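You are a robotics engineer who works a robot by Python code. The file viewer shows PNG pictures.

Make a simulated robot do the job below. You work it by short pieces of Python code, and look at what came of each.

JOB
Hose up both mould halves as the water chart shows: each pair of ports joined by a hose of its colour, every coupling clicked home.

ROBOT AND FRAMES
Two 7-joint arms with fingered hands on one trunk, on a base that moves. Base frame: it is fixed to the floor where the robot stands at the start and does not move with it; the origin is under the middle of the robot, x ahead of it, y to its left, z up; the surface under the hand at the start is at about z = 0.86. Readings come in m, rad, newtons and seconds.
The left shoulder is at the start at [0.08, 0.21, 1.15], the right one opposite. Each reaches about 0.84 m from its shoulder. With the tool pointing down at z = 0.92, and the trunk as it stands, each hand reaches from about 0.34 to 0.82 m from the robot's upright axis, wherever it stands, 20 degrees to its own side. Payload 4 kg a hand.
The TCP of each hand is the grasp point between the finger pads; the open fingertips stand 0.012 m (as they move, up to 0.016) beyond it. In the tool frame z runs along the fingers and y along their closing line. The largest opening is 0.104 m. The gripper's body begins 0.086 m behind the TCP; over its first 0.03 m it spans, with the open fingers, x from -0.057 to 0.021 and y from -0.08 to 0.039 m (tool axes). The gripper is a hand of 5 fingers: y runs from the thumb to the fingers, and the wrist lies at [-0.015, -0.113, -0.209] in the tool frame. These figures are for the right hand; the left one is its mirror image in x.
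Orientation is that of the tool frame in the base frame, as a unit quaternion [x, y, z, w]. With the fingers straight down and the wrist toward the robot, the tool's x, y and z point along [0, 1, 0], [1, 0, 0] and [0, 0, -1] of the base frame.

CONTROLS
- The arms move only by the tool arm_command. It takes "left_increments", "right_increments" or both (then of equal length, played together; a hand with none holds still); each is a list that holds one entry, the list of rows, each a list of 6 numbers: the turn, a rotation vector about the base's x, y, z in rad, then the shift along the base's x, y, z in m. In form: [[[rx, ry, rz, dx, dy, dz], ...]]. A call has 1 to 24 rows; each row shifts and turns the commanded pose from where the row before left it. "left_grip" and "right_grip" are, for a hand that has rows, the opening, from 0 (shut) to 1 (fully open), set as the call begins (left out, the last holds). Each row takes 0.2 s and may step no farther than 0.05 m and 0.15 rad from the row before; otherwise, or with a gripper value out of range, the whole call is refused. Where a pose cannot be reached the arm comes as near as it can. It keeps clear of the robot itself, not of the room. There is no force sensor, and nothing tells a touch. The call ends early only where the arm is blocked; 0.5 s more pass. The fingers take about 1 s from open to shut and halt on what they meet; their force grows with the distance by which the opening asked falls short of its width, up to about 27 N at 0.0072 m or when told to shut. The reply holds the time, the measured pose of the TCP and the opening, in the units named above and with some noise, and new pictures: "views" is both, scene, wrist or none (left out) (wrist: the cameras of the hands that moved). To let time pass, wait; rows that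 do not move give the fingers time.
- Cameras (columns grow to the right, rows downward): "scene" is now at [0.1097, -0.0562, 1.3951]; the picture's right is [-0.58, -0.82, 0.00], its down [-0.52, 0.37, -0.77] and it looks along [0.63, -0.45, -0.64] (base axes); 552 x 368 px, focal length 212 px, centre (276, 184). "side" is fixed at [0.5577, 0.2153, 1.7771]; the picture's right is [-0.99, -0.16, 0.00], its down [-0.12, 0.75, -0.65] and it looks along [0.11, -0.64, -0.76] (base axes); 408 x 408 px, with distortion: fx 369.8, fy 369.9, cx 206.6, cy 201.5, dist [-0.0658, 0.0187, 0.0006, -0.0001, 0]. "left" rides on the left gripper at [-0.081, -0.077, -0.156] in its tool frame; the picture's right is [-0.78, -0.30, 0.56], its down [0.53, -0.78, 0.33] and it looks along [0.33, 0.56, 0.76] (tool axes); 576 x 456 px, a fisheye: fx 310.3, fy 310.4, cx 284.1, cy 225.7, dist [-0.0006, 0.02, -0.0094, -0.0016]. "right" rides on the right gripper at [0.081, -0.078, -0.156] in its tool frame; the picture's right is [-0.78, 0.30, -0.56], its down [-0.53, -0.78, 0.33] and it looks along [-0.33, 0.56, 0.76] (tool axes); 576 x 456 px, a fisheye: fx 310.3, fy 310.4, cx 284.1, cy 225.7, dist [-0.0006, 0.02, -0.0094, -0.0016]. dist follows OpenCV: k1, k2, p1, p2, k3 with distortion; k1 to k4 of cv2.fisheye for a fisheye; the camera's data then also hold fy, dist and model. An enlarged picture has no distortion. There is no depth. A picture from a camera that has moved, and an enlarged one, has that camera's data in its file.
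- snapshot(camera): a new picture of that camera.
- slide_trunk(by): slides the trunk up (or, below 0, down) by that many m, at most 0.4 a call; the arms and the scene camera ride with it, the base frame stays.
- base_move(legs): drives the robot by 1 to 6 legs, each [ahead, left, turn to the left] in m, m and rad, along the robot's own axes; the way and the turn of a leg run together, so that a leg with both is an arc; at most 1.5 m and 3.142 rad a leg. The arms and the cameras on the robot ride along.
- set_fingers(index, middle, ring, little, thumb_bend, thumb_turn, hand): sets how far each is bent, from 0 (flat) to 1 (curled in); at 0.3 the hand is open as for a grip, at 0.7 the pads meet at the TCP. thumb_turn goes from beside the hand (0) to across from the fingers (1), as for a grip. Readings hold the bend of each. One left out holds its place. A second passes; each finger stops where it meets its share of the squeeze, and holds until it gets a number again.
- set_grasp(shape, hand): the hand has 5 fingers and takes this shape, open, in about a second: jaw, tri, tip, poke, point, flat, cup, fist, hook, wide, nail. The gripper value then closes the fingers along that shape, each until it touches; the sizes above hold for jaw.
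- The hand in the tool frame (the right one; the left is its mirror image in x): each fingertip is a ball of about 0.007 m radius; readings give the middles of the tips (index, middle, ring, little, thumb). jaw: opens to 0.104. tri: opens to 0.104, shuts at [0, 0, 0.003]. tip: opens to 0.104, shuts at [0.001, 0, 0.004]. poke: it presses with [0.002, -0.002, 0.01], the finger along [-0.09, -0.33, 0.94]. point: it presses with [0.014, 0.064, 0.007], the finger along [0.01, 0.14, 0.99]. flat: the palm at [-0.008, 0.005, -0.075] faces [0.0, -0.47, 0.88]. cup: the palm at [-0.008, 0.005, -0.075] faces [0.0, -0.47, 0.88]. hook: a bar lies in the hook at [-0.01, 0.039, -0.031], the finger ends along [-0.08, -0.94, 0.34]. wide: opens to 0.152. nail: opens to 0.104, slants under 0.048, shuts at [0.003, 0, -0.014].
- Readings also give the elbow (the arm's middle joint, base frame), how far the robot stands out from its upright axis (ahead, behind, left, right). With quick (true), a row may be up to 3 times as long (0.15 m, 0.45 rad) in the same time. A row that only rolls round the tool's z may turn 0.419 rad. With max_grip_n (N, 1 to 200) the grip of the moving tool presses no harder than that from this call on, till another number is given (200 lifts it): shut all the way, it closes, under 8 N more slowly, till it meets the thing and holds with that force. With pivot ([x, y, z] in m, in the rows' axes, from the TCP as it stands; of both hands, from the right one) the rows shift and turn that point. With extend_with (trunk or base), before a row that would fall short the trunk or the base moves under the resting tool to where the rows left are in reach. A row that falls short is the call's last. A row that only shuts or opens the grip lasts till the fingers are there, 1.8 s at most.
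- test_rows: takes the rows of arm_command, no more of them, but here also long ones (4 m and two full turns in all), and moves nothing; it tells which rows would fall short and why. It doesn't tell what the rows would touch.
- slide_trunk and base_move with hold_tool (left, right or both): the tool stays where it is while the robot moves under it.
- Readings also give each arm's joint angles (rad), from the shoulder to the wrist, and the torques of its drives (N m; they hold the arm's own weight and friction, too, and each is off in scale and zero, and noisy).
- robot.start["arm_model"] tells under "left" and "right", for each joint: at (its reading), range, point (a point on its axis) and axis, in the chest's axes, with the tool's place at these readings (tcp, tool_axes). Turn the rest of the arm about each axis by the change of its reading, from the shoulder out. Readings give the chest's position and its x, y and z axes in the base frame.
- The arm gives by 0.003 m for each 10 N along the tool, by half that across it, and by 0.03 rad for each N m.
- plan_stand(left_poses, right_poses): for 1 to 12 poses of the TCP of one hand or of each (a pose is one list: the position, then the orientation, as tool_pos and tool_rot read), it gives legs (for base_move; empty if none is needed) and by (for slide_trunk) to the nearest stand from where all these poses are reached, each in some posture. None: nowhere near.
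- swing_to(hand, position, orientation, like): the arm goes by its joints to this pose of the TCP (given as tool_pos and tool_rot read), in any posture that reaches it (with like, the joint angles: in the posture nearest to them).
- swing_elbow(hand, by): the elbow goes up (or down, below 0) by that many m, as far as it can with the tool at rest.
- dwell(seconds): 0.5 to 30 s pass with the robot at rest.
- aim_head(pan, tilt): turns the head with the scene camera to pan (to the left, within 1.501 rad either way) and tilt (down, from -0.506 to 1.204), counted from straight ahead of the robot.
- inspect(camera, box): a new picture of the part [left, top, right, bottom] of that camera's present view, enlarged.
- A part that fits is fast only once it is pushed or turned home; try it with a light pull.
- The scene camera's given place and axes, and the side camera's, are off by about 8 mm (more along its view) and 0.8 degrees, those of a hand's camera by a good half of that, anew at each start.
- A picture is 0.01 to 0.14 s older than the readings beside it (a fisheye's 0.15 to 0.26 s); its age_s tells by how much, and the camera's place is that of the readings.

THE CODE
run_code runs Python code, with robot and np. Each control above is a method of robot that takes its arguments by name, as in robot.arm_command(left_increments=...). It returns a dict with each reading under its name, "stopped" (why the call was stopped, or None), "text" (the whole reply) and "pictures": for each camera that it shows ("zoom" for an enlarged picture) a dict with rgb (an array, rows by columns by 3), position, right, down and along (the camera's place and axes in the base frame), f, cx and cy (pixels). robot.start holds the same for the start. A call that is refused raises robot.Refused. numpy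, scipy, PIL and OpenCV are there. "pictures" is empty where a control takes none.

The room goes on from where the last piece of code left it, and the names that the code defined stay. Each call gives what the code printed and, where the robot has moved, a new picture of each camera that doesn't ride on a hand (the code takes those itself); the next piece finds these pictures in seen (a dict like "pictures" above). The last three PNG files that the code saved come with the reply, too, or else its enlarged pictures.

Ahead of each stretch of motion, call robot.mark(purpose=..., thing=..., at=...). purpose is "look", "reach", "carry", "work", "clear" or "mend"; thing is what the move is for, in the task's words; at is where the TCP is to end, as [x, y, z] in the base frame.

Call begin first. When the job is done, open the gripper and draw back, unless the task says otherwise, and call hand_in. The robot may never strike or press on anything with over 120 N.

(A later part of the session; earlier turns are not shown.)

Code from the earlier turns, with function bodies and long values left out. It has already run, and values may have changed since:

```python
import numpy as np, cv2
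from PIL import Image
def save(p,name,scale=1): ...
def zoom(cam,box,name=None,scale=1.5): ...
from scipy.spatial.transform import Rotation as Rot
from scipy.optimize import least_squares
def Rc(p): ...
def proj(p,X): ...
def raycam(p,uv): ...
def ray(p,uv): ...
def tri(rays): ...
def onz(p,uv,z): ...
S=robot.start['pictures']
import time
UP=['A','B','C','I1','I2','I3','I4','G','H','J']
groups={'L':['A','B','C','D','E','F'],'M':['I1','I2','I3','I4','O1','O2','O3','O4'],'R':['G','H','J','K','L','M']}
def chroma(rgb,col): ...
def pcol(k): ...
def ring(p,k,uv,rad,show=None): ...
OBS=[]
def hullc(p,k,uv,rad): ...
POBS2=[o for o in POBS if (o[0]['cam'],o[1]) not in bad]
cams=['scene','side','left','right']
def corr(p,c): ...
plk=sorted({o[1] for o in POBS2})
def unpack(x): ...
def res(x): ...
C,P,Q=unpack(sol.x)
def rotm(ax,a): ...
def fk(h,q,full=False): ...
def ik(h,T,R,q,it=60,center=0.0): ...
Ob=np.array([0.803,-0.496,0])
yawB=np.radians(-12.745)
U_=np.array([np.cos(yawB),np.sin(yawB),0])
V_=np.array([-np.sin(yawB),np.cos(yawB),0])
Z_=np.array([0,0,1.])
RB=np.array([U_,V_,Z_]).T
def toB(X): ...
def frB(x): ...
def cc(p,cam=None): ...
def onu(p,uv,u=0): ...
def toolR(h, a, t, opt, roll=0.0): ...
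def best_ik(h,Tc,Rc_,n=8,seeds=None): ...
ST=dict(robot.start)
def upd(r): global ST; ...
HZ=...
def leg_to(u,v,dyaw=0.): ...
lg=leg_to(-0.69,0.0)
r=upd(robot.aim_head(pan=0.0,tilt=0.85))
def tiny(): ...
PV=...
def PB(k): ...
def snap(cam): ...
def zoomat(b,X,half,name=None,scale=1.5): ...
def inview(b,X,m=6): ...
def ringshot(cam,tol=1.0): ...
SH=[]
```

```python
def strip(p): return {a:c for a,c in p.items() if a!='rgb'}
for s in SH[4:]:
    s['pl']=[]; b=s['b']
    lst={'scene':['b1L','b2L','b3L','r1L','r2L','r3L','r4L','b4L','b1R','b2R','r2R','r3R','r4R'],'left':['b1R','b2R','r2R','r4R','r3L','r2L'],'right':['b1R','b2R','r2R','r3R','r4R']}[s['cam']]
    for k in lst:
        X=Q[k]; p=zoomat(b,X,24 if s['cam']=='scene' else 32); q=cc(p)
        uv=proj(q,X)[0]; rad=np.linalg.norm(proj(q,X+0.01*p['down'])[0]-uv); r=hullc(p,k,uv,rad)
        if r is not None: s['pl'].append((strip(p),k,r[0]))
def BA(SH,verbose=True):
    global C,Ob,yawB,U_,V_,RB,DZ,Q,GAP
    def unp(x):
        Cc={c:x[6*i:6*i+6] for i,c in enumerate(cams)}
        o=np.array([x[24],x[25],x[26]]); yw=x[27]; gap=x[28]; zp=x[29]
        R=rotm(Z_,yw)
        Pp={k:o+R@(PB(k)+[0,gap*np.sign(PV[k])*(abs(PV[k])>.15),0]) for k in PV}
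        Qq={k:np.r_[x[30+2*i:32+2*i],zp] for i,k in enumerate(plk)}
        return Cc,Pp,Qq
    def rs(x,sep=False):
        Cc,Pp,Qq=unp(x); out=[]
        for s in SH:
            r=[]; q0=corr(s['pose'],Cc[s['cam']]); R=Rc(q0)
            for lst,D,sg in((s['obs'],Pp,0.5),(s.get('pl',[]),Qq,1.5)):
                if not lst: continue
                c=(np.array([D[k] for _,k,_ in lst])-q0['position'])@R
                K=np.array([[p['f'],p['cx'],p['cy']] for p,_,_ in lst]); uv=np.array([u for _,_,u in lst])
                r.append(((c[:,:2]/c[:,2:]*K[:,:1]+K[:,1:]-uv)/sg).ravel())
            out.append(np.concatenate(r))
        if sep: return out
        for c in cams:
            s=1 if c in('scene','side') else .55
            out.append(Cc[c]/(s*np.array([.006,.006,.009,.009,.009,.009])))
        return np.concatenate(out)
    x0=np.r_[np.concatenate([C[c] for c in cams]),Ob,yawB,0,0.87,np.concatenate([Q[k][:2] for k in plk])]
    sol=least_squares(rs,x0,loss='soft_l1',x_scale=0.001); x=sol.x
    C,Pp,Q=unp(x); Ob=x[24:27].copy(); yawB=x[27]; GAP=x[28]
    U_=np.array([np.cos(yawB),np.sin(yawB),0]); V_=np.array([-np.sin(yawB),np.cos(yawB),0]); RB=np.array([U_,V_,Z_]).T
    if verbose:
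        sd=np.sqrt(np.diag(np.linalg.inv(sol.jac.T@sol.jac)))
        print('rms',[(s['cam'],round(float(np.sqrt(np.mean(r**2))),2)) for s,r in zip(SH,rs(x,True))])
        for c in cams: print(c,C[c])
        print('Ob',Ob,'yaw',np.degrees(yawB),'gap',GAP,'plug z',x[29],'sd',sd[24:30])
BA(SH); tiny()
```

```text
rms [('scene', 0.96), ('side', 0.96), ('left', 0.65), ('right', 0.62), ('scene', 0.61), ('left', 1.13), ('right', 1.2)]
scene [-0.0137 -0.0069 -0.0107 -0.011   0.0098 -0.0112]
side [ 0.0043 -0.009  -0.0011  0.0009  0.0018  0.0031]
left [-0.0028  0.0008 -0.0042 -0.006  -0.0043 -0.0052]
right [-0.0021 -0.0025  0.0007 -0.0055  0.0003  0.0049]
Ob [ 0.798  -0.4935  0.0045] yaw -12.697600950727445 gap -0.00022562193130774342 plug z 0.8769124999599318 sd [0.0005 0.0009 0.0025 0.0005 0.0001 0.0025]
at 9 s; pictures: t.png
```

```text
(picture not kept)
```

```python
# camera-in-tool transform by averaging readings
XT={}
for h in ['left','right']:
    Ts=[];Rs=[]
    for i in range(8):
        r=robot.snapshot(camera=h); p=r['pictures'][h]
        if h+'_tool_pos' not in r: r=ST
        Rt=Rot.from_quat(r[h+'_tool_rot']).as_matrix(); Ts.append(Rt.T@(p['position']-np.array(r[h+'_tool_pos']))); Rs.append(Rt.T@Rc(p))
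    XT[h]=(np.mean(Ts,0),Rot.from_matrix(np.array(Rs)).mean().as_matrix()); print(h,XT[h][0],np.std(Ts,0)); print(XT[h][1].T)
print(list(r.keys()))
def toolpose_from(p,h):
    R=Rc(p)@XT[h][1].T; return p['position']-R@XT[h][0],R
def tool(h): return toolpose_from(snap(h),h)
CMD={h:tool(h) for h in ['left','right']}
def dense(start,wps,blend=0.5,N=400):
    P=[start]+list(wps); L=[0]
    for a,b in zip(P[:-1],P[1:]):
        L.append(L[-1]+max(np.linalg.norm(b[0]-a[0])/0.05,np.linalg.norm(Rot.from_matrix(b[1]@a[1].T).as_rotvec())/0.15,1e-6))
    return P,np.array(L)
def at(P,L,s):
    s=np.clip(s,0,L[-1]); i=min(np.searchsorted(L,s,side='right')-1,len(P)-2); f=(s-L[i])/(L[i+1]-L[i]); a,b=P[i],P[i+1]
    return a[0]+f*(b[0]-a[0]),Rot.from_rotvec(f*Rot.from_matrix(b[1]@a[1].T).as_rotvec()).as_matrix()@a[1]
def plan(paths,speed=0.6,n=None,ease=True):
    # paths: {hand:[(T,R),...]} ; waypoints of both hands are kept in step when equal in number
    D={h:dense(CMD[h],w) for h,w in paths.items()}
    if len(D)==2 and len(D['left'][1])==len(D['right'][1]):
        Lm=np.r_[0,np.cumsum(np.maximum(np.diff(D['left'][1]),np.diff(D['right'][1])))]; D={h:(D[h][0],Lm) for h in D}
    Lmax=max(d[1][-1] for d in D.values())
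    if n is None: n=max(2,int(np.ceil(Lmax/speed))+(2 if ease else 0))
    w=np.ones(n)
    if ease and n>=4: w[0]=w[-1]=0.4; w[1]=w[-2]=0.8 if n>=6 else 1
    s=np.cumsum(w)/w.sum(); out={}
    for h,(P,L) in D.items():
        ps=[at(P,L,x*L[-1]) for x in s]; prev=CMD[h]; rows=[]
        for T,R in ps:
            rows.append(np.r_[Rot.from_matrix(R@prev[1].T).as_rotvec(),T-prev[0]].round(6).tolist()); prev=(T,R)
        out[h]=(rows,ps)
    return out
def test(pl):
    n=len(next(iter(pl.values()))[0]); k=int(np.ceil(n/24)); kw={}
    for h,(rows,ps) in pl.items():
        idx=sorted(set(list(range(k-1,n,k))+[n-1]))[-24:]; prev=CMD[h]; rr=[]
        for i in idx:
            T,R=ps[i]; rr.append(np.r_[Rot.from_matrix(R@prev[1].T).as_rotvec(),T-prev[0]].round(6).tolist()); prev=(T,R)
        kw[h+'_increments']=[rr]
    return robot.test_rows(**kw)
def run(pl,grip=None,**kw):
    n=len(next(iter(pl.values()))[0]); k=int(np.ceil(n/24)); m=int(np.ceil(n/k)); grip=grip or {}
    for i in range(0,n,m):
        a={h+'_increments':[pl[h][0][i:i+m]] for h in pl}
        if i==0: a.update({h+'_grip':float(g) for h,g in grip.items()})
        r=upd(robot.arm_command(**a,**kw))
        for h in pl: CMD[h]=pl[h][1][min(i+m,n)-1]
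        dev=max(np.linalg.norm(np.array(r[h+'_tool_pos'])-CMD[h][0]) for h in pl)
        if r.get('stopped') or dev>0.012:
            print('DEVIATION',dev,r['text'])
            for h in pl: CMD[h]=tool(h)
            raise RuntimeError('move ended short')
    return r
def status():
    for h in ['left','right']:
        T,R=tool(h); print(h,'tcp',toB(T),'err mm',((T-CMD[h][0])@RB*1000).round(1),'rot err deg',np.degrees(Rot.from_matrix(R@CMD[h][1].T).as_rotvec()@RB).round(2),'w',ST[h+'_grip_width'],'elbow',toB(ST[h+'_elbow']).round(2),'q',np.round(ST[h+'_joint angles'],2))
TILT=np.radians(40); CT=np.array([0,0,0.006])
def gp(h,pB,aB,t=None,roll=0.,opt='A'):
    # tool pose that puts the pinch point at pB (bench frame) with the nose along aB
    R=toolR(h,RB@np.array(aB,float),TILT if t is None else t,opt,roll); return frB(pB)-R@CT,R
print(toB(Q['b1L']),toB(Q['b1R']))
pl=plan({'left':[gp('left',[-0.085,0.19,0.95],[0,1,0])],'right':[gp('right',[-0.085,-0.33,0.95],[0,-1,0])]})
print(len(pl['left'][0])); r=test(pl); print(r['text']); tiny()
```

```text
left [-0.081  -0.0769 -0.1547] [0. 0. 0.]
[[-0.7752 -0.2936  0.5594]
 [ 0.5335 -0.7784  0.3308]
 [ 0.3384  0.5548  0.76  ]]
right [ 0.0801 -0.0763 -0.1551] [0. 0. 0.]
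[[-0.7765  0.2979 -0.5553]
 [-0.5355 -0.7764  0.3322]
 [-0.3322  0.5553  0.7624]]
['stopped', 'text', 'time_s', 'left_tool_pos', 'left_tool_rot', 'left_grip_width', 'left_shape', 'left_bend', 'left_fingertips', 'left_joint angles', 'left_joint torques', 'left_elbow', 'right_tool_pos', 'right_tool_rot', 'right_grip_width', 'right_shape', 'right_bend', 'right_fingertips', 'right_joint angles', 'right_joint torques', 'right_elbow', 'trunk travel left (down, up)', 'robot x, y, heading', 'stands out', 'chest position', 'chest axes', 'head pan, tilt', 'pictures', 'arm_model']
[-0.0655  0.2048  0.8725] [-0.0647 -0.3429  0.8725]
15
every row is in reach
left fingertips at the last pose, as now bent (base frame): [[0.814, -0.303, 0.958], [0.748, -0.314, 1.001], [0.747, -0.306, 1.018], [0.746, -0.301, 1.031], [0.699, -0.278, 0.958]]
right fingertips at the last pose, as now bent (base frame): [[0.698, -0.806, 0.958], [0.643, -0.768, 1.002], [0.639, -0.774, 1.018], [0.636, -0.778, 1.031], [0.583, -0.78, 0.958]]
at 9 s; pictures: scene, side, t.png
```

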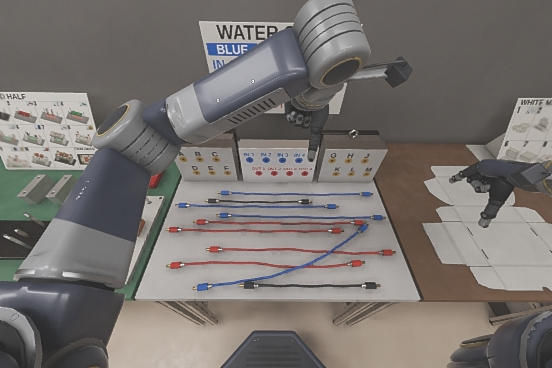

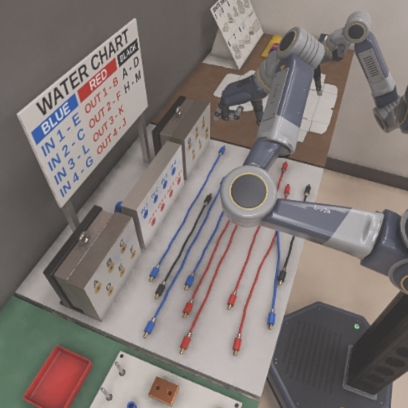

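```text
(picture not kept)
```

```python
XTS={h:[(XT[h][0],XT[h][1])] for h in XT}
for h in XT:
    p=S[h]; Rt=Rot.from_quat(robot.start[h+'_tool_rot']).as_matrix(); XTS[h].append((Rt.T@(p['position']-np.array(robot.start[h+'_tool_pos'])),Rt.T@Rc(p)))
def acc():
    for h in XT:
        r=robot.snapshot(camera=h); p=r['pictures'][h]; Rt=Rot.from_quat(r[h+'_tool_rot']).as_matrix(); XTS[h].append((Rt.T@(p['position']-np.array(r[h+'_tool_pos'])),Rt.T@Rc(p)))
robot.mark(purpose='reach',thing='both couplings of a blue hose',at=frB([-0.065,-0.343,0.877]).tolist())
r=run(pl,grip={'left':0.33,'right':0.33}); status(); acc()
print(ST['left_fingertips'],ST['right_fingertips']); print([x[0] for x in XTS['left']],[x[0] for x in XTS['right']])
for cam in ['left','right']: save(snap(cam),cam+'.png',1.5)
zoom('scene',[150,110,410,283],'a.png',2);
```

```text
left tcp [-0.083   0.1872  0.9544] err mm [ 2.   1.1 -0.2] rot err deg [-0.11  0.16  0.16] w 0.0318 elbow [-0.33  0.32  1.22] q [ 0.29  1.38 -1.88  1.28  0.57 -1.49  1.  ]
right tcp [-0.0855 -0.3251  0.9556] err mm [-0.5  1.1  1. ] rot err deg [ 0.33  0.07 -0.13] w 0.0311 elbow [-0.44 -0.38  1.09] q [ 0.74  0.92 -1.35  1.42  0.02 -1.4   0.38]
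Traceback (most recent call last):
  File "code17", line 9, in <module>
    r=run(pl,grip={'left':0.33,'right':0.33}); status(); acc()
                                                         ~~~^^
  File "code17", line 7, in acc
    r=robot.snapshot(camera=h); p=r['pictures'][h]; Rt=Rot.from_quat(r[h+'_tool_rot']).as_matrix(); XTS[h].append((Rt.T@(p['position']-np.array(r[h+'_tool_pos'])),Rt.T@Rc(p)))
                                                                     ~^^^^^^^^^^^^^^^
KeyError: 'left_tool_rot'
at 13 s; pictures: scene, side
```

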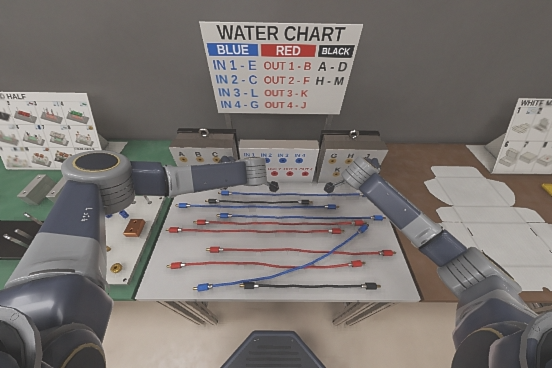

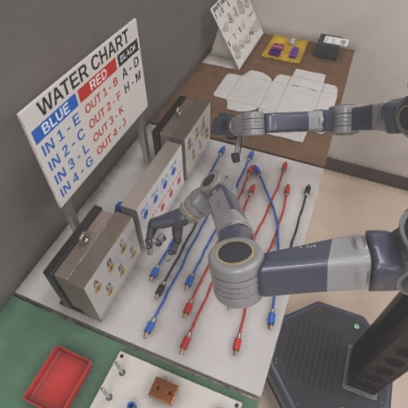

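```python
def acc():
    for h in XT:
        p=snap(h); Rt=Rot.from_quat(ST[h+'_tool_rot']).as_matrix(); XTS[h].append((Rt.T@(p['position']-np.array(ST[h+'_tool_pos'])),Rt.T@Rc(p)))
acc()
print(ST['left_fingertips'],ST['right_fingertips']); print([x[0] for x in XTS['left']],[x[0] for x in XTS['right']])
for cam in ['left','right']: save(snap(cam),cam+'.png',1.5)
zoom('side',[120,170,240,290],'a.png',2.2);
```

```text
[[0.0002, 0.024, 0.0048], [0.0093, -0.0042, -0.0473], [0.0255, -0.0064, -0.0552], [0.036, -0.0075, -0.0622], [0.0002, -0.0247, 0.0022]] [[0.0, 0.0233, 0.0044], [-0.0087, -0.0045, -0.047], [-0.025, -0.0069, -0.0553], [-0.0359, -0.0074, -0.0628], [-0.0001, -0.0246, 0.0027]]
[array([-0.081 , -0.0769, -0.1547]), array([-0.0801, -0.0763, -0.1566]), array([-0.0808, -0.0774, -0.1553])] [array([ 0.0801, -0.0763, -0.1551]), array([ 0.0805, -0.0763, -0.1556]), array([ 0.0815, -0.0767, -0.156 ])]
at 13 s; pictures: left.png, right.png, a.png
```

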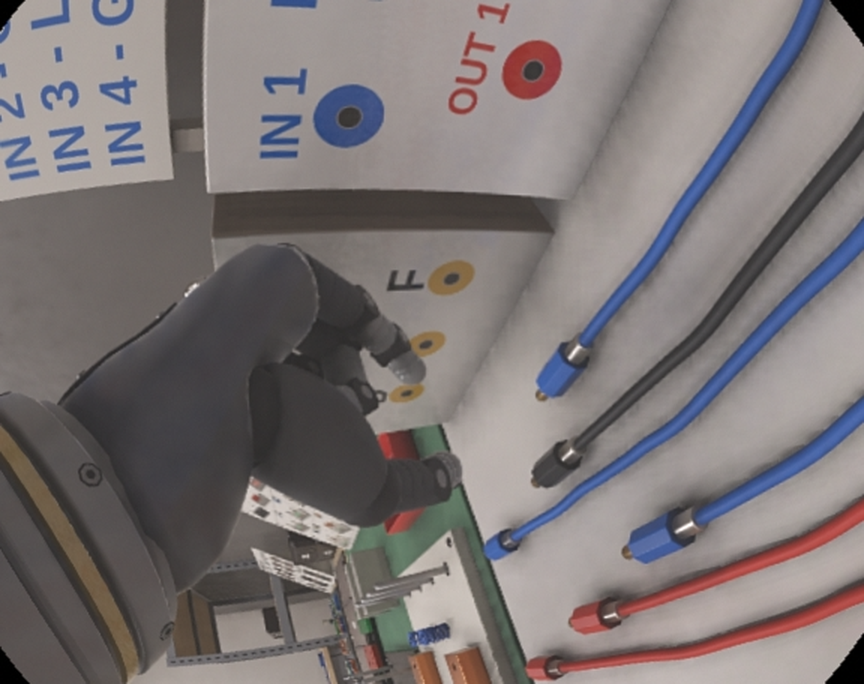

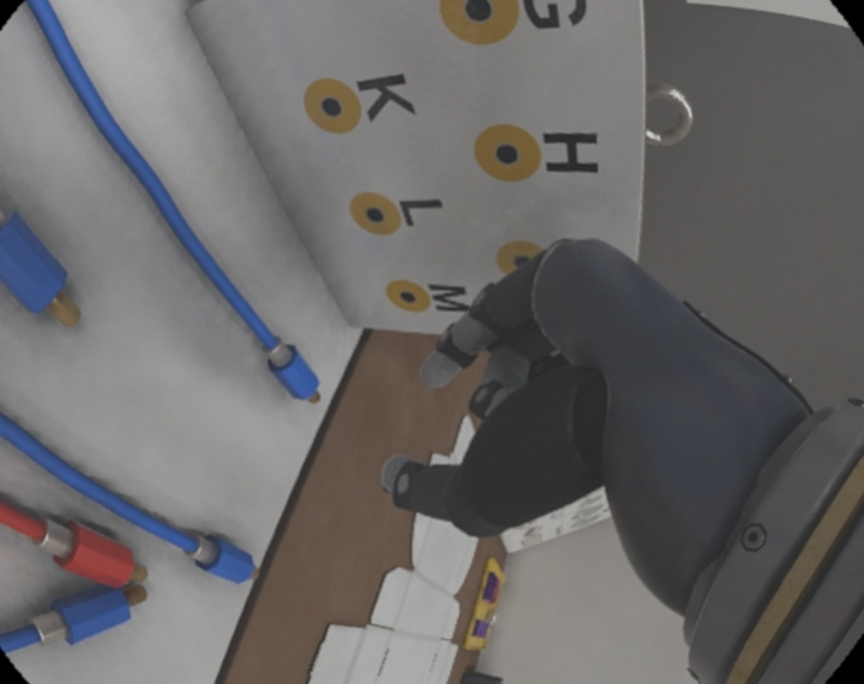

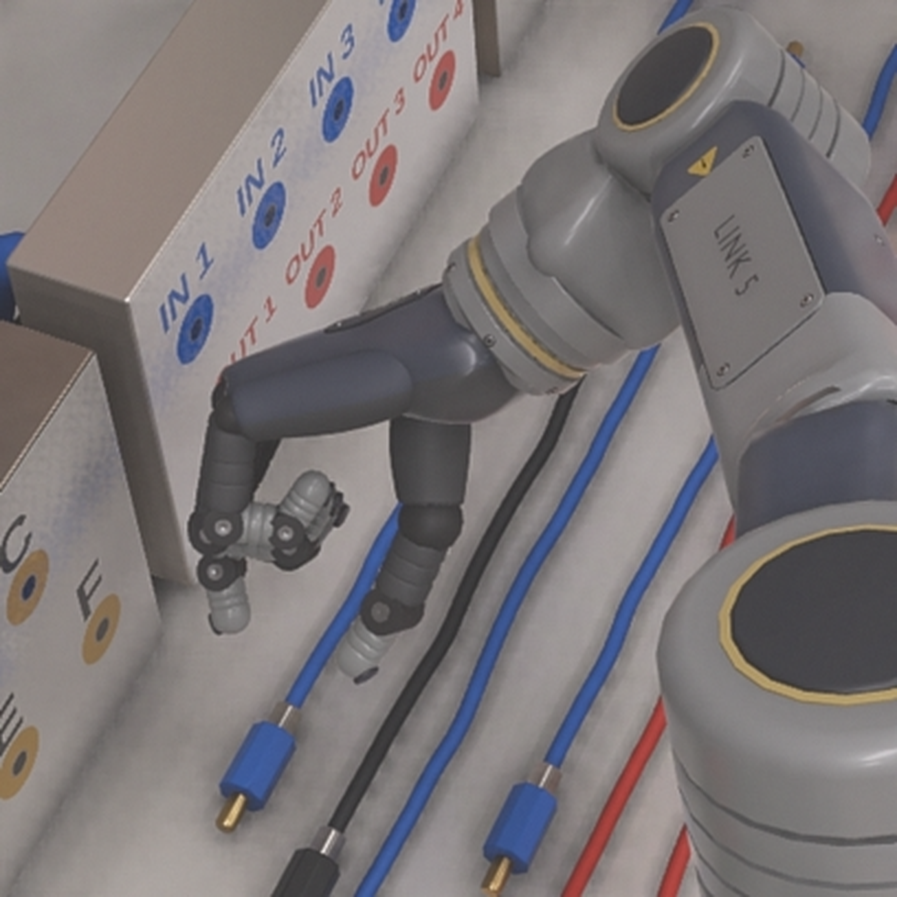

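```python
def ringshot2(cam,tol=0.8,keys=None):
    b=snap(cam); obs=[]
    for k in (keys or PV):
        X=frB(PB(k))
        if not inview(b,X,14): continue
        d=np.linalg.norm(X-b['position'])
        if (X-b['position'])@U_/d<0.25: continue
        p=zoomat(b,X,max(24,b['f']*0.04/d)); q=cc(p); uv=proj(q,X)[0]; H,W=p['rgb'].shape[:2]
        if not(8<uv[0]<W-8 and 8<uv[1]<H-8): continue
        circ=X+0.0132*(np.cos(np.arange(0,6.28,.1))[:,None]*V_+np.sin(np.arange(0,6.28,.1))[:,None]*Z_); pc_=proj(q,circ)
        e=cv2.fitEllipse(pc_.astype(np.float32)); rad=max(e[1])/2
        sc_=min(1,25/rad); ps={'rgb':cv2.resize(p['rgb'],None,fx=sc_,fy=sc_,interpolation=cv2.INTER_AREA)}; sx=ps['rgb'].shape[1]/W
        r=ring(ps,k,uv*sx,rad*sx)
        if r and r[0]<tol*rad*sx and r[2]<0.012 and 0.92<max(r[3:])/rad/sx<1.08:
            c=r[1]/sx-(np.array(e[0])-uv)
            o=strip(p); g=min(1,1500/p['f']*1.0); 
            for key in ('f','cx','cy'): o[key]=o[key]*g
            obs.append((o,k,c*g))
    return {'cam':cam,'pose':strip(b),'obs':obs,'b':b,'pl':[]}
for cam,lst in [('left',['b1L','b3L','r1L']),('right',['b1R'])]:
    s=ringshot2(cam); print(cam,[(k,np.round(uv-proj(corr(p,C[cam]),frB(PB(k)))[0],1)) for p,k,uv in s['obs']])
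    for k in lst:
        p=zoomat(s['b'],Q[k],48); q=cc(p); uv=proj(q,Q[k])[0]; rad=np.linalg.norm(proj(q,Q[k]+0.01*p['down'])[0]-uv); r=hullc(p,k,uv,rad)
        print(k,r[0]-uv)
        if k[:2]=='b1': save(p,cam+'.png',1.4)
    SH.append(s)
BA(SH)
p=zoomat(snap('side'),Q['b1L'],34,'a.png',2)
```

```text
left [('F', array([ -3.6, -21. ])), ('I1', array([ -7.7, -30.1])), ('O1', array([  1.1, -31.9]))]
b1L [ -9.1355 -16.0553]
b3L [ -2.4282 -11.0387]
r1L [-8.1467 -9.6871]
right [('H', array([-28.5, -17.9])), ('K', array([-23.1, -15.8])), ('L', array([-28.4, -22.2])), ('M', array([-24.5, -20.4]))]
b1R [-22.447 -22.515]
rms [('scene', 1.21), ('side', 0.94), ('left', 0.7), ('right', 0.8), ('scene', 0.65), ('left', 1.29), ('right', 1.6), ('left', 2.19), ('right', 6.22)]
scene [-0.0094 -0.0016 -0.0066 -0.0093  0.0096 -0.01  ]
side [ 0.0053 -0.0083  0.0055  0.0007  0.0027  0.0044]
left [ 0.0041  0.0014 -0.0016 -0.0048 -0.0049 -0.0043]
right [-0.0024  0.0029  0.0058 -0.0048  0.0002  0.0058]
Ob [ 0.7965 -0.4975 -0.001 ] yaw -12.791352873130258 gap -0.0003184244587240331 plug z 0.8710724647408662 sd [0.0003 0.0003 0.0002 0.0003 0.0001 0.0003]
at 13 s; pictures: left.png, right.png, a.png
```

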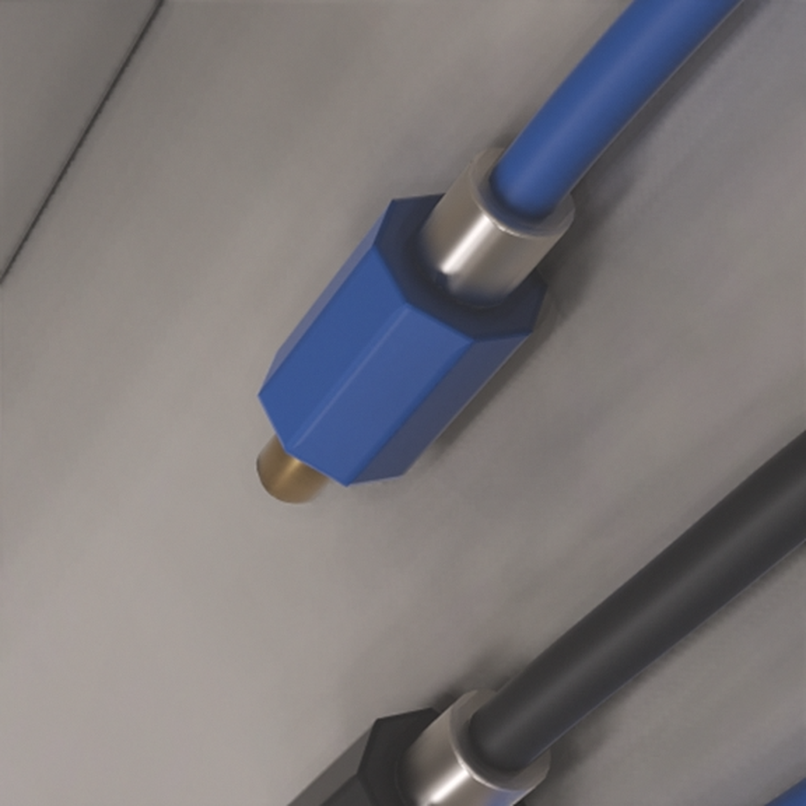

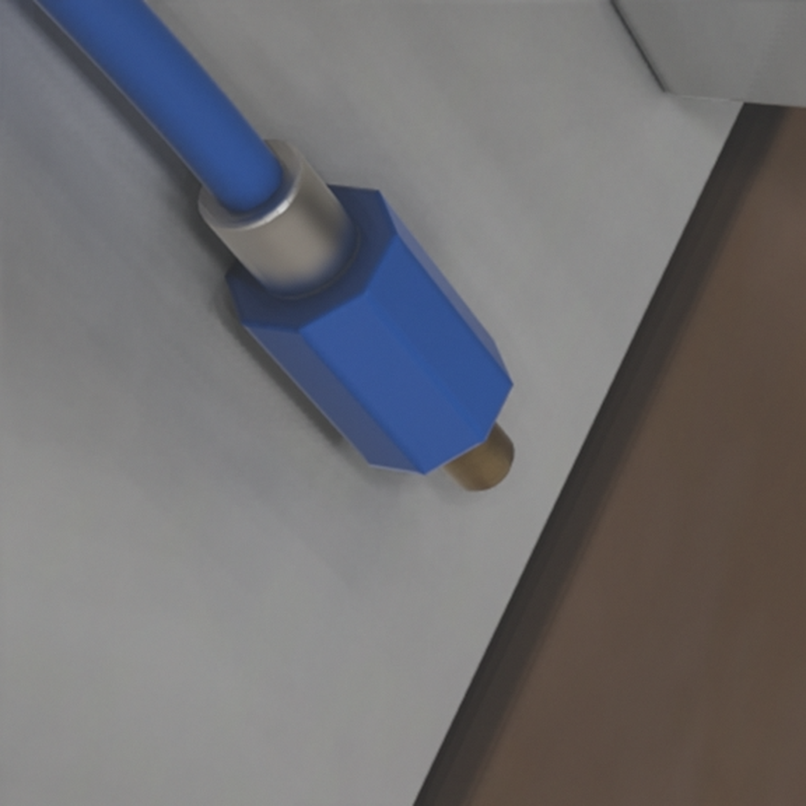

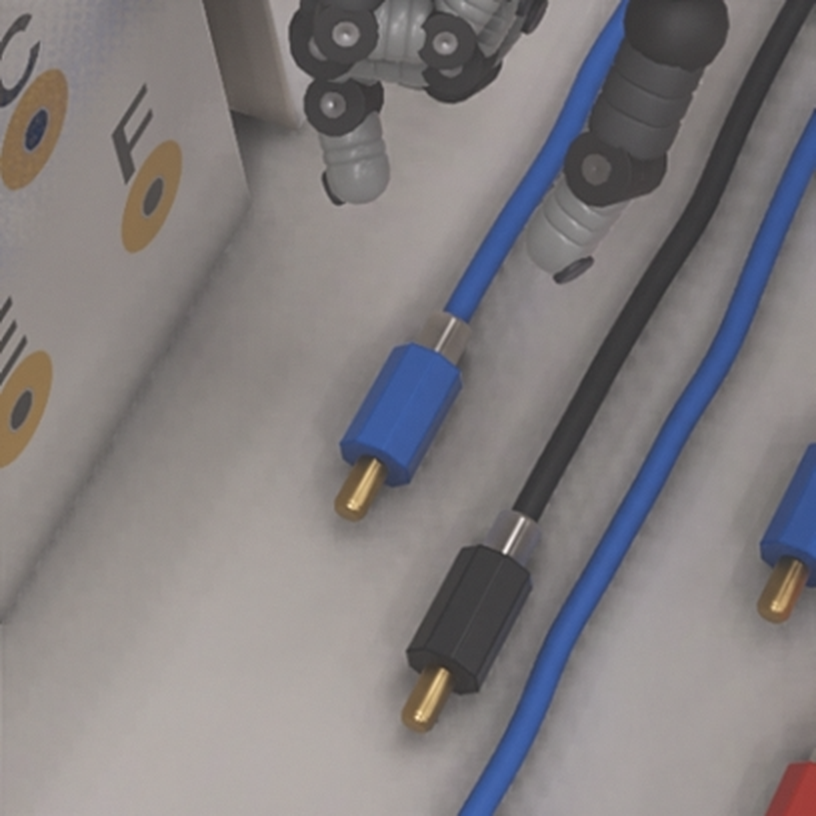

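```python
from scipy.spatial import ConvexHull
DIM=dict(Rb=0.0108,Lb=0.030,rn=0.004,Ln=0.018,rf=0.006,Lf=0.012)
def plugframe(x):
    # x: cu,cv,cz (bench), yaw (nose direction about z, 0=+u), pitch (nose up), roll
    a=np.array([np.cos(x[3])*np.cos(x[4]),np.sin(x[3])*np.cos(x[4]),np.sin(x[4])]); l=np.array([-np.sin(x[3]),np.cos(x[3]),0]); w=np.cross(a,l)
    l,w=l*np.cos(x[5])+w*np.sin(x[5]),w*np.cos(x[5])-l*np.sin(x[5])
    return frB(x[:3]),RB@np.array([a,l,w]).T
def parts(D):
    def circ(x,r,n,o=0): t=np.arange(n)*2*np.pi/n+o; return np.c_[np.full(n,x),r*np.cos(t),r*np.sin(t)]
    h=D['Lb']/2
    return {'body':np.vstack([circ(-h,D['Rb'],8,np.pi/8),circ(h,D['Rb'],8,np.pi/8)]),
            'nose':np.vstack([circ(h,D['rn'],24),circ(h+D['Ln']-0.0016,D['rn'],24),circ(h+D['Ln']-0.0005,D['rn']-0.0006,24),circ(h+D['Ln'],D['rn']-0.0016,24)]),
            'fer':np.vstack([circ(-h,D['rf'],24),circ(-h-D['Lf'],D['rf'],24)])}
def hits(eq,X,o):
    # does the segment X->o pass through the convex polytope (plug frame)?
    d=o-X; num=-(X@eq[:,:3].T+eq[:,3]+1e-4); den=d@eq[:,:3].T
    with np.errstate(divide='ignore',invalid='ignore'): t=num/den
    tin=np.where(den<0,t,-np.inf).max(1); tout=np.where(den>0,t,np.inf).min(1)
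    return (np.maximum(tin,0)<np.minimum(tout,1))
def segdist(X,o,a,b):
    # distance between sight lines X->o and the segment a-b, by sampling the segment
    P=a+np.linspace(0,1,8)[:,None]*(b-a); d=o-X; d/=np.linalg.norm(d,axis=1)[:,None]
    w=P[None]-X[:,None]; t=np.maximum((w*d[:,None]).sum(2),0); return np.linalg.norm(w-t[...,None]*d[:,None],axis=2).min(1)
def samples(q,x,D,step=0.0012,occ=()):
    c,R=plugframe(x); PT=parts(D); EQ={k:ConvexHull(v).equations for k,v in PT.items()}; o=R.T@(q['position']-c); out=[]
    ppm=q['f']/((c-q['position'])@q['along'])
    for k,Vv in PT.items():
        uv=proj(q,c+Vv@R.T); hv=ConvexHull(uv).vertices; cen=uv[hv].mean(0); acc_=0
        for i,j in zip(hv,np.roll(hv,-1)):
            e=uv[j]-uv[i]; ln=np.linalg.norm(e); nrm=np.array([e[1],-e[0]])/ln
            if nrm@(uv[i]-cen)<0: nrm=-nrm
            if k!='body' and abs(abs(Vv[i,0])-D['Lb']/2)<1e-6 and abs(abs(Vv[j,0])-D['Lb']/2)<1e-6: continue
            acc_+=ln/(step*ppm); n=int(acc_); acc_-=n
            for f in (np.arange(n)+.5)/max(n,1): out.append((k,i,j,f,nrm))
    X=np.array([PT[k][i]*(1-f)+PT[k][j]*f for k,i,j,f,_ in out]); ok=np.ones(len(out),bool); nm=np.array([o_[0] for o_ in out])
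    for k in PT: ok&=~(hits(EQ[k],X,o)&(nm!=k))
    Xw=c+X@R.T
    for a,b,r in occ: ok&=segdist(Xw,q['position'],a,b)>r
    hb=c-R[:,0]*(D['Lb']/2+D['Lf']); ok&=segdist(Xw,q['position'],hb-R[:,0]*0.003,hb-R[:,0]*0.04)>0.0046
    return [s for s,g in zip(out,ok) if g],ppm
def feats(p,col):
    key='F'+col
    if key not in p:
        f=cv2.GaussianBlur(p['rgb'].astype(np.float32),(0,0),1.0); r,g,b=f[...,0],f[...,1],f[...,2]; s=(r+g+b)/3+10
        if col=='b': body=np.clip((b-r)/s/0.7,0,1)
        elif col=='r': body=np.clip(((r-g)-np.maximum(g-b,0)*1.0)/s/0.8,0,1)
        else: body=np.clip((105-np.maximum(np.maximum(r,g),b))/45,0,1)*np.clip(1.6-np.abs(r-b)/s*4,0,1)
        gold=np.clip((np.minimum(r-b,(g-b)*1.6)/s-0.08)/0.3,0,1)
        p[key]={'body':body,'nose':gold,'rgb':f}
    return p[key]
def measure(p,q,col,x,D,rng_,occ=(),use=('body','nose','fer')):
    sm,ppm=samples(q,x,D,occ=occ); sm=[s for s in sm if s[0] in use]
    if not sm: return []
    c,R=plugframe(x); PT=parts(D); F=feats(p,col); H,W=F['body'].shape
    uv=proj(q,c+np.array([PT[k][i]*(1-f)+PT[k][j]*f for k,i,j,f,_ in sm])@R.T); N=np.array([s[4] for s in sm])
    n=max(3,int(rng_*ppm)); w=max(2,int(0.0005*ppm)); t=np.arange(-n-w,n+w+1); out=[]
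    G=uv[:,None]+t[None,:,None]*N[:,None]-0.5; mx=G[...,0].astype(np.float32); my=G[...,1].astype(np.float32)
    prof={k:cv2.remap(F[k],mx,my,cv2.INTER_LINEAR,borderMode=cv2.BORDER_REPLICATE) for k in F}
    for m,s in enumerate(sm):
        if not(2<uv[m,0]<W-2 and 2<uv[m,1]<H-2): continue
        idx=np.arange(w,len(t)-w)
        def step(a): cs=np.concatenate([np.zeros((1,)+a.shape[1:]),np.cumsum(a,0)]); return (cs[idx]-cs[idx-w]-cs[idx+w+1]+cs[idx+1])/w
        gr=np.linalg.norm(step(prof['rgb'][m]),axis=1)/60
        if s[0]=='fer': sc_=np.maximum(-step(prof['body'][m]),0.5*np.minimum(gr,1)) ; th=0.15
        else: sc_=step(prof[s[0]][m]); th=0.25
        i=np.argmax(sc_*np.exp(-0.5*(t[idx]/(0.9*n))**2))
        if sc_[i]<th: continue
        lo,hi=max(0,i-w),min(len(idx),i+w+1); g=np.maximum(gr[lo:hi]-0.6*gr[lo:hi].max(),0)+1e-9; tt=(t[idx][lo:hi]*g).sum()/g.sum()
        out.append((s[0],s[1],s[2],s[3],N[m],uv[m]+tt*N[m],min(1,sc_[i]*1.5)*(0.5 if s[0]=='fer' else 1),ppm))
    return out
def fitplug(views,col,x0,sig,D=None,free=(),ranges=(0.004,0.003,0.002,0.0012,0.0008),occ=(),shift=0.0004,extra=None):
    # views: list of (picture, camera); each view may slide by about `shift` m
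    D=dict(D or DIM); x=np.array(x0,float); x0=x.copy(); nv=len(views); sh=np.zeros(2*nv)
    shift=np.repeat(np.broadcast_to(shift,(nv,)),2)
    for rg in ranges:
        Ms=[]
        for vi,(p,q) in enumerate(views):
            q2=dict(q); ppm=q['f']/((frB(x[:3])-q['position'])@q['along']); q2['cx']=q['cx']+sh[2*vi]*ppm; q2['cy']=q['cy']+sh[2*vi+1]*ppm
            Ms.append(measure(p,q2,col,x,D,rg,occ))
        def rs(z,sep=False):
            xx=z[:6]; DD=dict(D); DD.update(zip(free,z[6+2*nv:])); c,R=plugframe(xx); PT=parts(DD); r=[]
            for vi,((p,q),M) in enumerate(zip(views,Ms)):
                if not M: r.append(np.zeros(0)); continue
                X=np.array([PT[k][i]*(1-f)+PT[k][j]*f for k,i,j,f,*_ in M]); ppm=M[0][7]
                uv=proj(q,c+X@R.T)+z[6+2*vi:8+2*vi]*ppm
                e=((uv-np.array([m[5] for m in M]))*np.array([m[4] for m in M])).sum(1)
                r.append(e/np.hypot(0.5,0.00012*ppm)*np.array([m[6] for m in M]))
            if sep: return r
            r=np.concatenate(r); sc_=max(1.,rg/0.0008); r=np.sign(r)*np.sqrt(np.log1p((r/sc_/1.5)**2))*1.5
            return np.r_[r,(xx-x0)/sig,z[6:6+2*nv]/shift,extra(xx) if extra else []]
        z=np.r_[x,sh,[D[k] for k in free]]
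        sol=least_squares(rs,z,x_scale=np.r_[[.001]*3,[.05]*3,[.001]*(len(z)-6)],max_nfev=25); z=sol.x
        x=z[:6].copy(); sh=z[6:6+2*nv]; D.update(zip(free,z[6+2*nv:]))
    rr=rs(z,True); sd=np.sqrt(np.diag(np.linalg.pinv(sol.jac.T@sol.jac)))[:6]
    return dict(x=x,D=D,sd=sd,sh=sh,Ms=Ms,inl=[(int((np.abs(r)<2).sum()),len(r)) for r in rr],views=views)
def overlay(fit,size=420,crop=0.045):
    ims=[]; c,R=plugframe(fit['x']); PT=parts(fit['D'])
    for vi,((p,q),M) in enumerate(zip(fit['views'],fit['Ms'])):
        ppm=q['f']/((c-q['position'])@q['along']); s_=fit['sh'][2*vi:2*vi+2]*ppm; c0=proj(q,c)[0]+s_; k=size/(2*crop*ppm)
        im=cv2.warpAffine(p['rgb'],np.array([[k,0,size/2-k*(c0[0]-.5)-.5],[0,k,size/2-k*(c0[1]-.5)-.5]]),(size,size),flags=cv2.INTER_CUBIC)
        tf=lambda uv:((uv-c0)*k+size/2-.5)
        for nm,Vv in PT.items():
            uv=tf(proj(q,c+Vv@R.T)+s_); hv=uv[ConvexHull(uv).vertices]; cv2.polylines(im,[(hv*16).astype(np.int32)],True,(0,255,0),1,cv2.LINE_AA,4)
        for m in M: cv2.circle(im,tuple((tf(m[5])*16).astype(int).tolist()),16,(255,255,0),-1,cv2.LINE_AA,4)
        cv2.putText(im,p.get('cam',''),(4,16),0,0.5,(255,255,255),1); ims.append(im)
    return np.hstack(ims)
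def fmt(x): return 'u %.4f v %.4f z %.4f yaw %.1f pitch %.1f roll %.1f'%(x[0],x[1],x[2],*np.degrees(x[3:6]))
bl,bs,br=snap('left'),snap('side'),snap('right')
vs=[(p,cc(p)) for p in [zoomat(bl,Q['b3L'],62),zoomat(bs,Q['b3L'],34)]]
x0=np.r_[toB(Q['b3L']),np.pi/2,0,0]; sig=np.array([.003,.003,.002,.1,.05,.5])
t0=time.time(); f1=fitplug(vs,'b',x0,sig,free=list(DIM),shift=0.001); print(fmt(f1['x']),f1['D'],f1['inl'],f1['sh'],time.time()-t0)
vs=[(p,cc(p)) for p in [zoomat(bl,Q['b1L'],48),zoomat(bs,Q['b1L'],34)]]
f2=fitplug(vs,'b',np.r_[toB(Q['b1L']),np.pi/2,0,0],sig,free=list(DIM),shift=0.001); print(fmt(f2['x']),f2['D'],f2['inl'],f2['sh'])
save(np.vstack([overlay(f1,500),overlay(f2,500)]),'a.png')
```

```text
u -0.1648 v 0.1915 z 0.8704 yaw 89.6 pitch 1.0 roll -5.7 {'Rb': np.float64(0.009200167093917671), 'Lb': np.float64(0.028322875409142627), 'rn': np.float64(0.0032331747972969105), 'Ln': np.float64(0.014548980869435374), 'rf': np.float64(0.005489959296801107), 'Lf': np.float64(0.011872645301331981)} [(89, 89), (100, 105)] [ 0.0005 -0.0006 -0.0005  0.0013] 1.6198384761810303
u -0.0631 v 0.2049 z 0.8696 yaw 89.6 pitch 0.8 roll 7.3 {'Rb': np.float64(0.009190213432363247), 'Lb': np.float64(0.02822897039281259), 'rn': np.float64(0.0033993369821803733), 'Ln': np.float64(0.014394606020225085), 'rf': np.float64(0.004953334234906312), 'Lf': np.float64(0.012056803933201793)} [(77, 84), (103, 107)] [0.0008 0.0003 0.0001 0.0004]
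at 13 s; pictures: a.png
```

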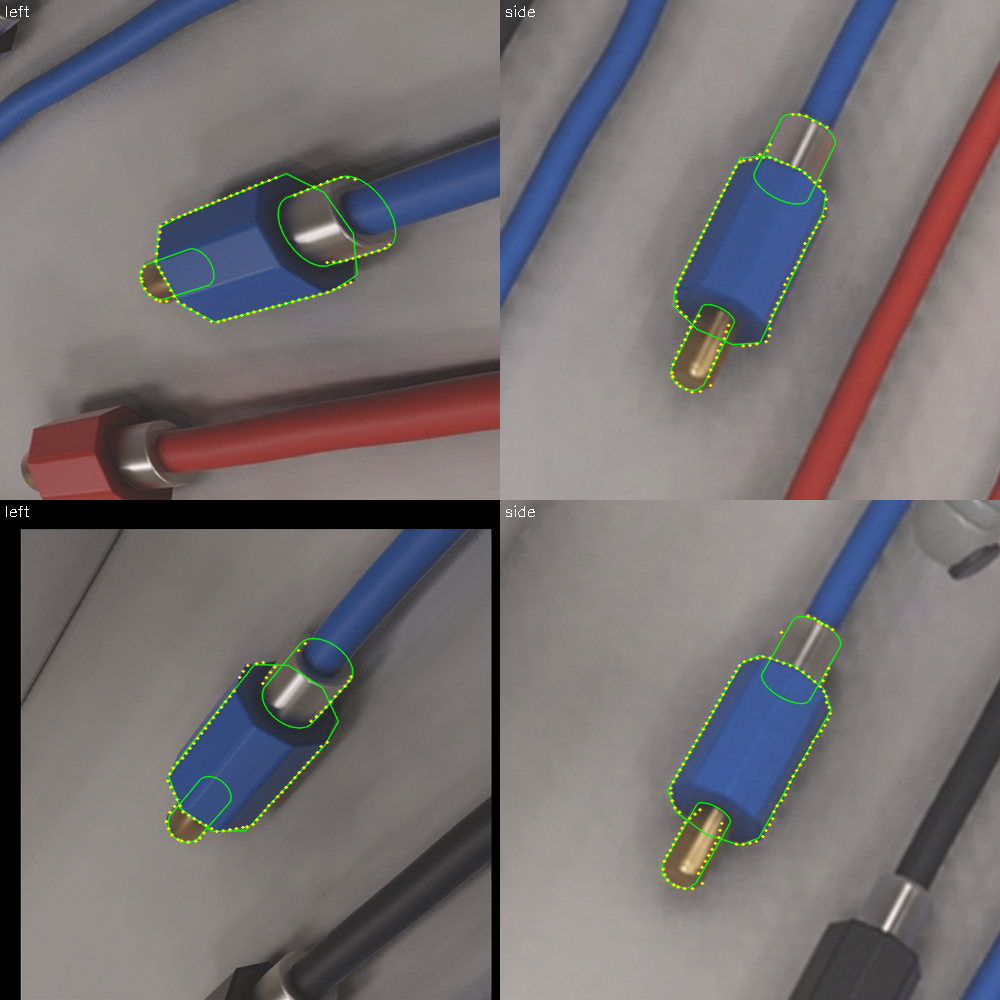

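```python
DIM=dict(Rb=0.0094,Lb=0.028,rn=0.0035,Ln=0.0145,rf=0.0055,Lf=0.012)
def feats(p,col):
    key='F'+col
    if key not in p:
        f=cv2.GaussianBlur(p['rgb'].astype(np.float32),(0,0),0.8); r,g,b=f[...,0],f[...,1],f[...,2]; s=(r+g+b)/3+10
        if col=='b': body=np.clip(((b-r)/s-0.1)/0.35,0,1)
        elif col=='r': body=np.clip((((r-g)-np.maximum(g-b,0)*1.0)/s-0.12)/0.35,0,1)
        else: body=np.clip((100-np.maximum(np.maximum(r,g),b))/35,0,1)*np.clip(1.6-np.abs(r-b)/s*4,0,1)
        gold=np.clip((np.minimum(r-b,(g-b)*1.6)/s-0.08)/0.25,0,1)
        p[key]={'body':body,'nose':gold,'rgb':f}
    return p[key]
def BA(SH,verbose=True):
    global C,Ob,yawB,U_,V_,RB,Q,GAP
    nq=len(plk); ns=len(SH)
    def unp(x):
        Cc={c:x[6*i:6*i+6] for i,c in enumerate(cams)}
        o=np.array([x[24],x[25],x[26]]); yw=x[27]; gap=x[28]; zp=x[29]; R=rotm(Z_,yw)
        Pp={k:o+R@(PB(k)+[0,gap*np.sign(PV[k])*(abs(PV[k])>.15),0]) for k in PV}
        Qq={k:np.r_[x[30+2*i:32+2*i],zp] for i,k in enumerate(plk)}
        return Cc,Pp,Qq,x[30+2*nq:].reshape(ns,6)
    def rs(x,sep=False):
        Cc,Pp,Qq,E=unp(x); out=[]
        for s,e in zip(SH,E):
            r=[]; q0=corr(s['pose'],Cc[s['cam']]+e); R=Rc(q0)
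            for lst,D,sg in((s['obs'],Pp,0.6),(s.get('pl',[]),Qq,1.5)):
                if not lst: continue
                c=(np.array([D[k] for _,k,_ in lst])-q0['position'])@R
                K=np.array([[p['f'],p['cx'],p['cy']] for p,_,_ in lst]); uv=np.array([u for _,_,u in lst])
                r.append(((c[:,:2]/c[:,2:]*K[:,:1]+K[:,1:]-uv)/sg).ravel())
            out.append(np.concatenate(r))
        if sep: return out
        for c in cams:
            s=1 if c in('scene','side') else .55
            out.append(Cc[c]/(s*np.array([.006,.006,.009,.009,.009,.009])))
        out.append((E/np.array([.0004]*3+[.001]*3)).ravel())
        return np.concatenate(out)
    x0=np.r_[np.concatenate([C[c] for c in cams]),Ob,yawB,0,0.87,np.concatenate([Q[k][:2] for k in plk]),np.zeros(6*ns)]
    sol=least_squares(rs,x0,loss='soft_l1',x_scale=0.001); x=sol.x
    C,Pp,Q,E=unp(x); Ob=x[24:27].copy(); yawB=x[27]; GAP=x[28]
    U_=np.array([np.cos(yawB),np.sin(yawB),0]); V_=np.array([-np.sin(yawB),np.cos(yawB),0]); RB=np.array([U_,V_,Z_]).T
    for s,e in zip(SH,E): s['e']=e
    if verbose:
        sd=np.sqrt(np.diag(np.linalg.inv(sol.jac.T@sol.jac)))
        for s,r in zip(SH,rs(x,True)): print(s['cam'],round(float(np.sqrt(np.mean(r**2))),2),s['e'])
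        for c in cams: print(c,C[c])
        print('Ob',Ob,'yaw',np.degrees(yawB),'gap',GAP,'plug z',x[29],'sd',sd[24:30])
BA(SH)
def cs(p,s): return corr(p,C[p['cam']]+s['e'])
vs=[(p,cs(p,s)) for p,s in [(zoomat(bl,Q['b1L'],48),SH[7]),(zoomat(bs,Q['b1L'],34),SH[1])]]
f2=fitplug(vs,'b',np.r_[toB(Q['b1L']),np.pi/2,0,0],sig,free=list(DIM),shift=0.0005); print(fmt(f2['x']),f2['D'],f2['inl'],f2['sh'])
vs=[(p,cs(p,s)) for p,s in [(zoomat(br,Q['b1R'],48),SH[8]),(zoomat(bs,Q['b1R'],34),SH[1])]]
f3=fitplug(vs,'b',np.r_[toB(Q['b1R']),-np.pi/2,0,0],sig,free=list(DIM),shift=0.0005); print(fmt(f3['x']),f3['D'],f3['inl'],f3['sh'])
save(np.vstack([overlay(f2,500,0.03),overlay(f3,500,0.03)]),'a.png')
# fingertips as the hand cameras see them
ims=[]
for h,b in [('left',bl),('right',br)]:
    T,R=toolpose_from(b,h); p=zoomat(b,T,60); q=cc(p); im=p['rgb'].copy()
    for i in (0,4):
        X=T+R@np.array(ST[h+'_fingertips'][i]); uv=proj(q,X)[0]; rad=q['f']*0.007/((X-q['position'])@q['along']); cv2.circle(im,(int(uv[0]),int(uv[1])),int(rad),(0,255,0),1)
    ims.append(im)
save(np.hstack(ims),'b.png')
```

```text
scene 0.83 [-0.0005 -0.0003  0.0003 -0.0001  0.0005  0.0001]
side 0.87 [ 0. -0.  0.  0.  0.  0.]
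left 0.5 [ 0.0001  0.0002  0.     -0.0012  0.     -0.0003]
right 0.6 [-0.0004  0.      0.0002 -0.0003 -0.001  -0.0005]
scene 0.5 [ 0.0004  0.0003 -0.0003 -0.     -0.0004 -0.0002]
left 0.97 [-0.0003 -0.0002 -0.      0.0008 -0.0003 -0.0003]
right 0.76 [ 0.0001 -0.0001  0.0001  0.0008  0.0014  0.0004]
left 0.46 [ 0.0001  0.     -0.     -0.      0.0001  0.0004]
right 0.37 [ 0.0002  0.0001 -0.0003 -0.0005  0.      0.0002]
scene [-0.0083 -0.0031 -0.0073 -0.0106  0.0092 -0.0121]
side [ 0.0082 -0.0086  0.0048  0.0012  0.0003  0.0025]
left [ 0.0038  0.001  -0.0025 -0.0057 -0.0034 -0.0061]
right [-0.0021  0.004   0.005  -0.0037  0.0025  0.0048]
Ob [ 0.7965 -0.4983 -0.0008] yaw -12.610657841770086 gap 5.702175595419223e-05 plug z 0.8713673857207586 sd [0.0018 0.0008 0.0007 0.0011 0.0001 0.0007]
u -0.0633 v 0.2049 z 0.8690 yaw 89.9 pitch 0.0 roll -0.5 {'Rb': np.float64(0.009348688580714316), 'Lb': np.float64(0.02802432285014993), 'rn': np.float64(0.003738848903832873), 'Ln': np.float64(0.01435625701208698), 'rf': np.float64(0.0054368344673375625), 'Lf': np.float64(0.011942382925985212)} [(85, 86), (96, 110)] [ 0.0001 -0.0001 -0.0002  0.0004]
u -0.0636 v -0.3408 z 0.8708 yaw -89.7 pitch 0.1 roll 0.9 {'Rb': np.float64(0.009288058688501815), 'Lb': np.float64(0.027629029272255957), 'rn': np.float64(0.0036667686539498543), 'Ln': np.float64(0.014133518256105244), 'rf': np.float64(0.005342158606816684), 'Lf': np.float64(0.009058307710970982)} [(84, 85), (81, 82)] [ 0.0001  0.0002 -0.0004  0.0002]
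at 13 s; pictures: a.png, b.png
```

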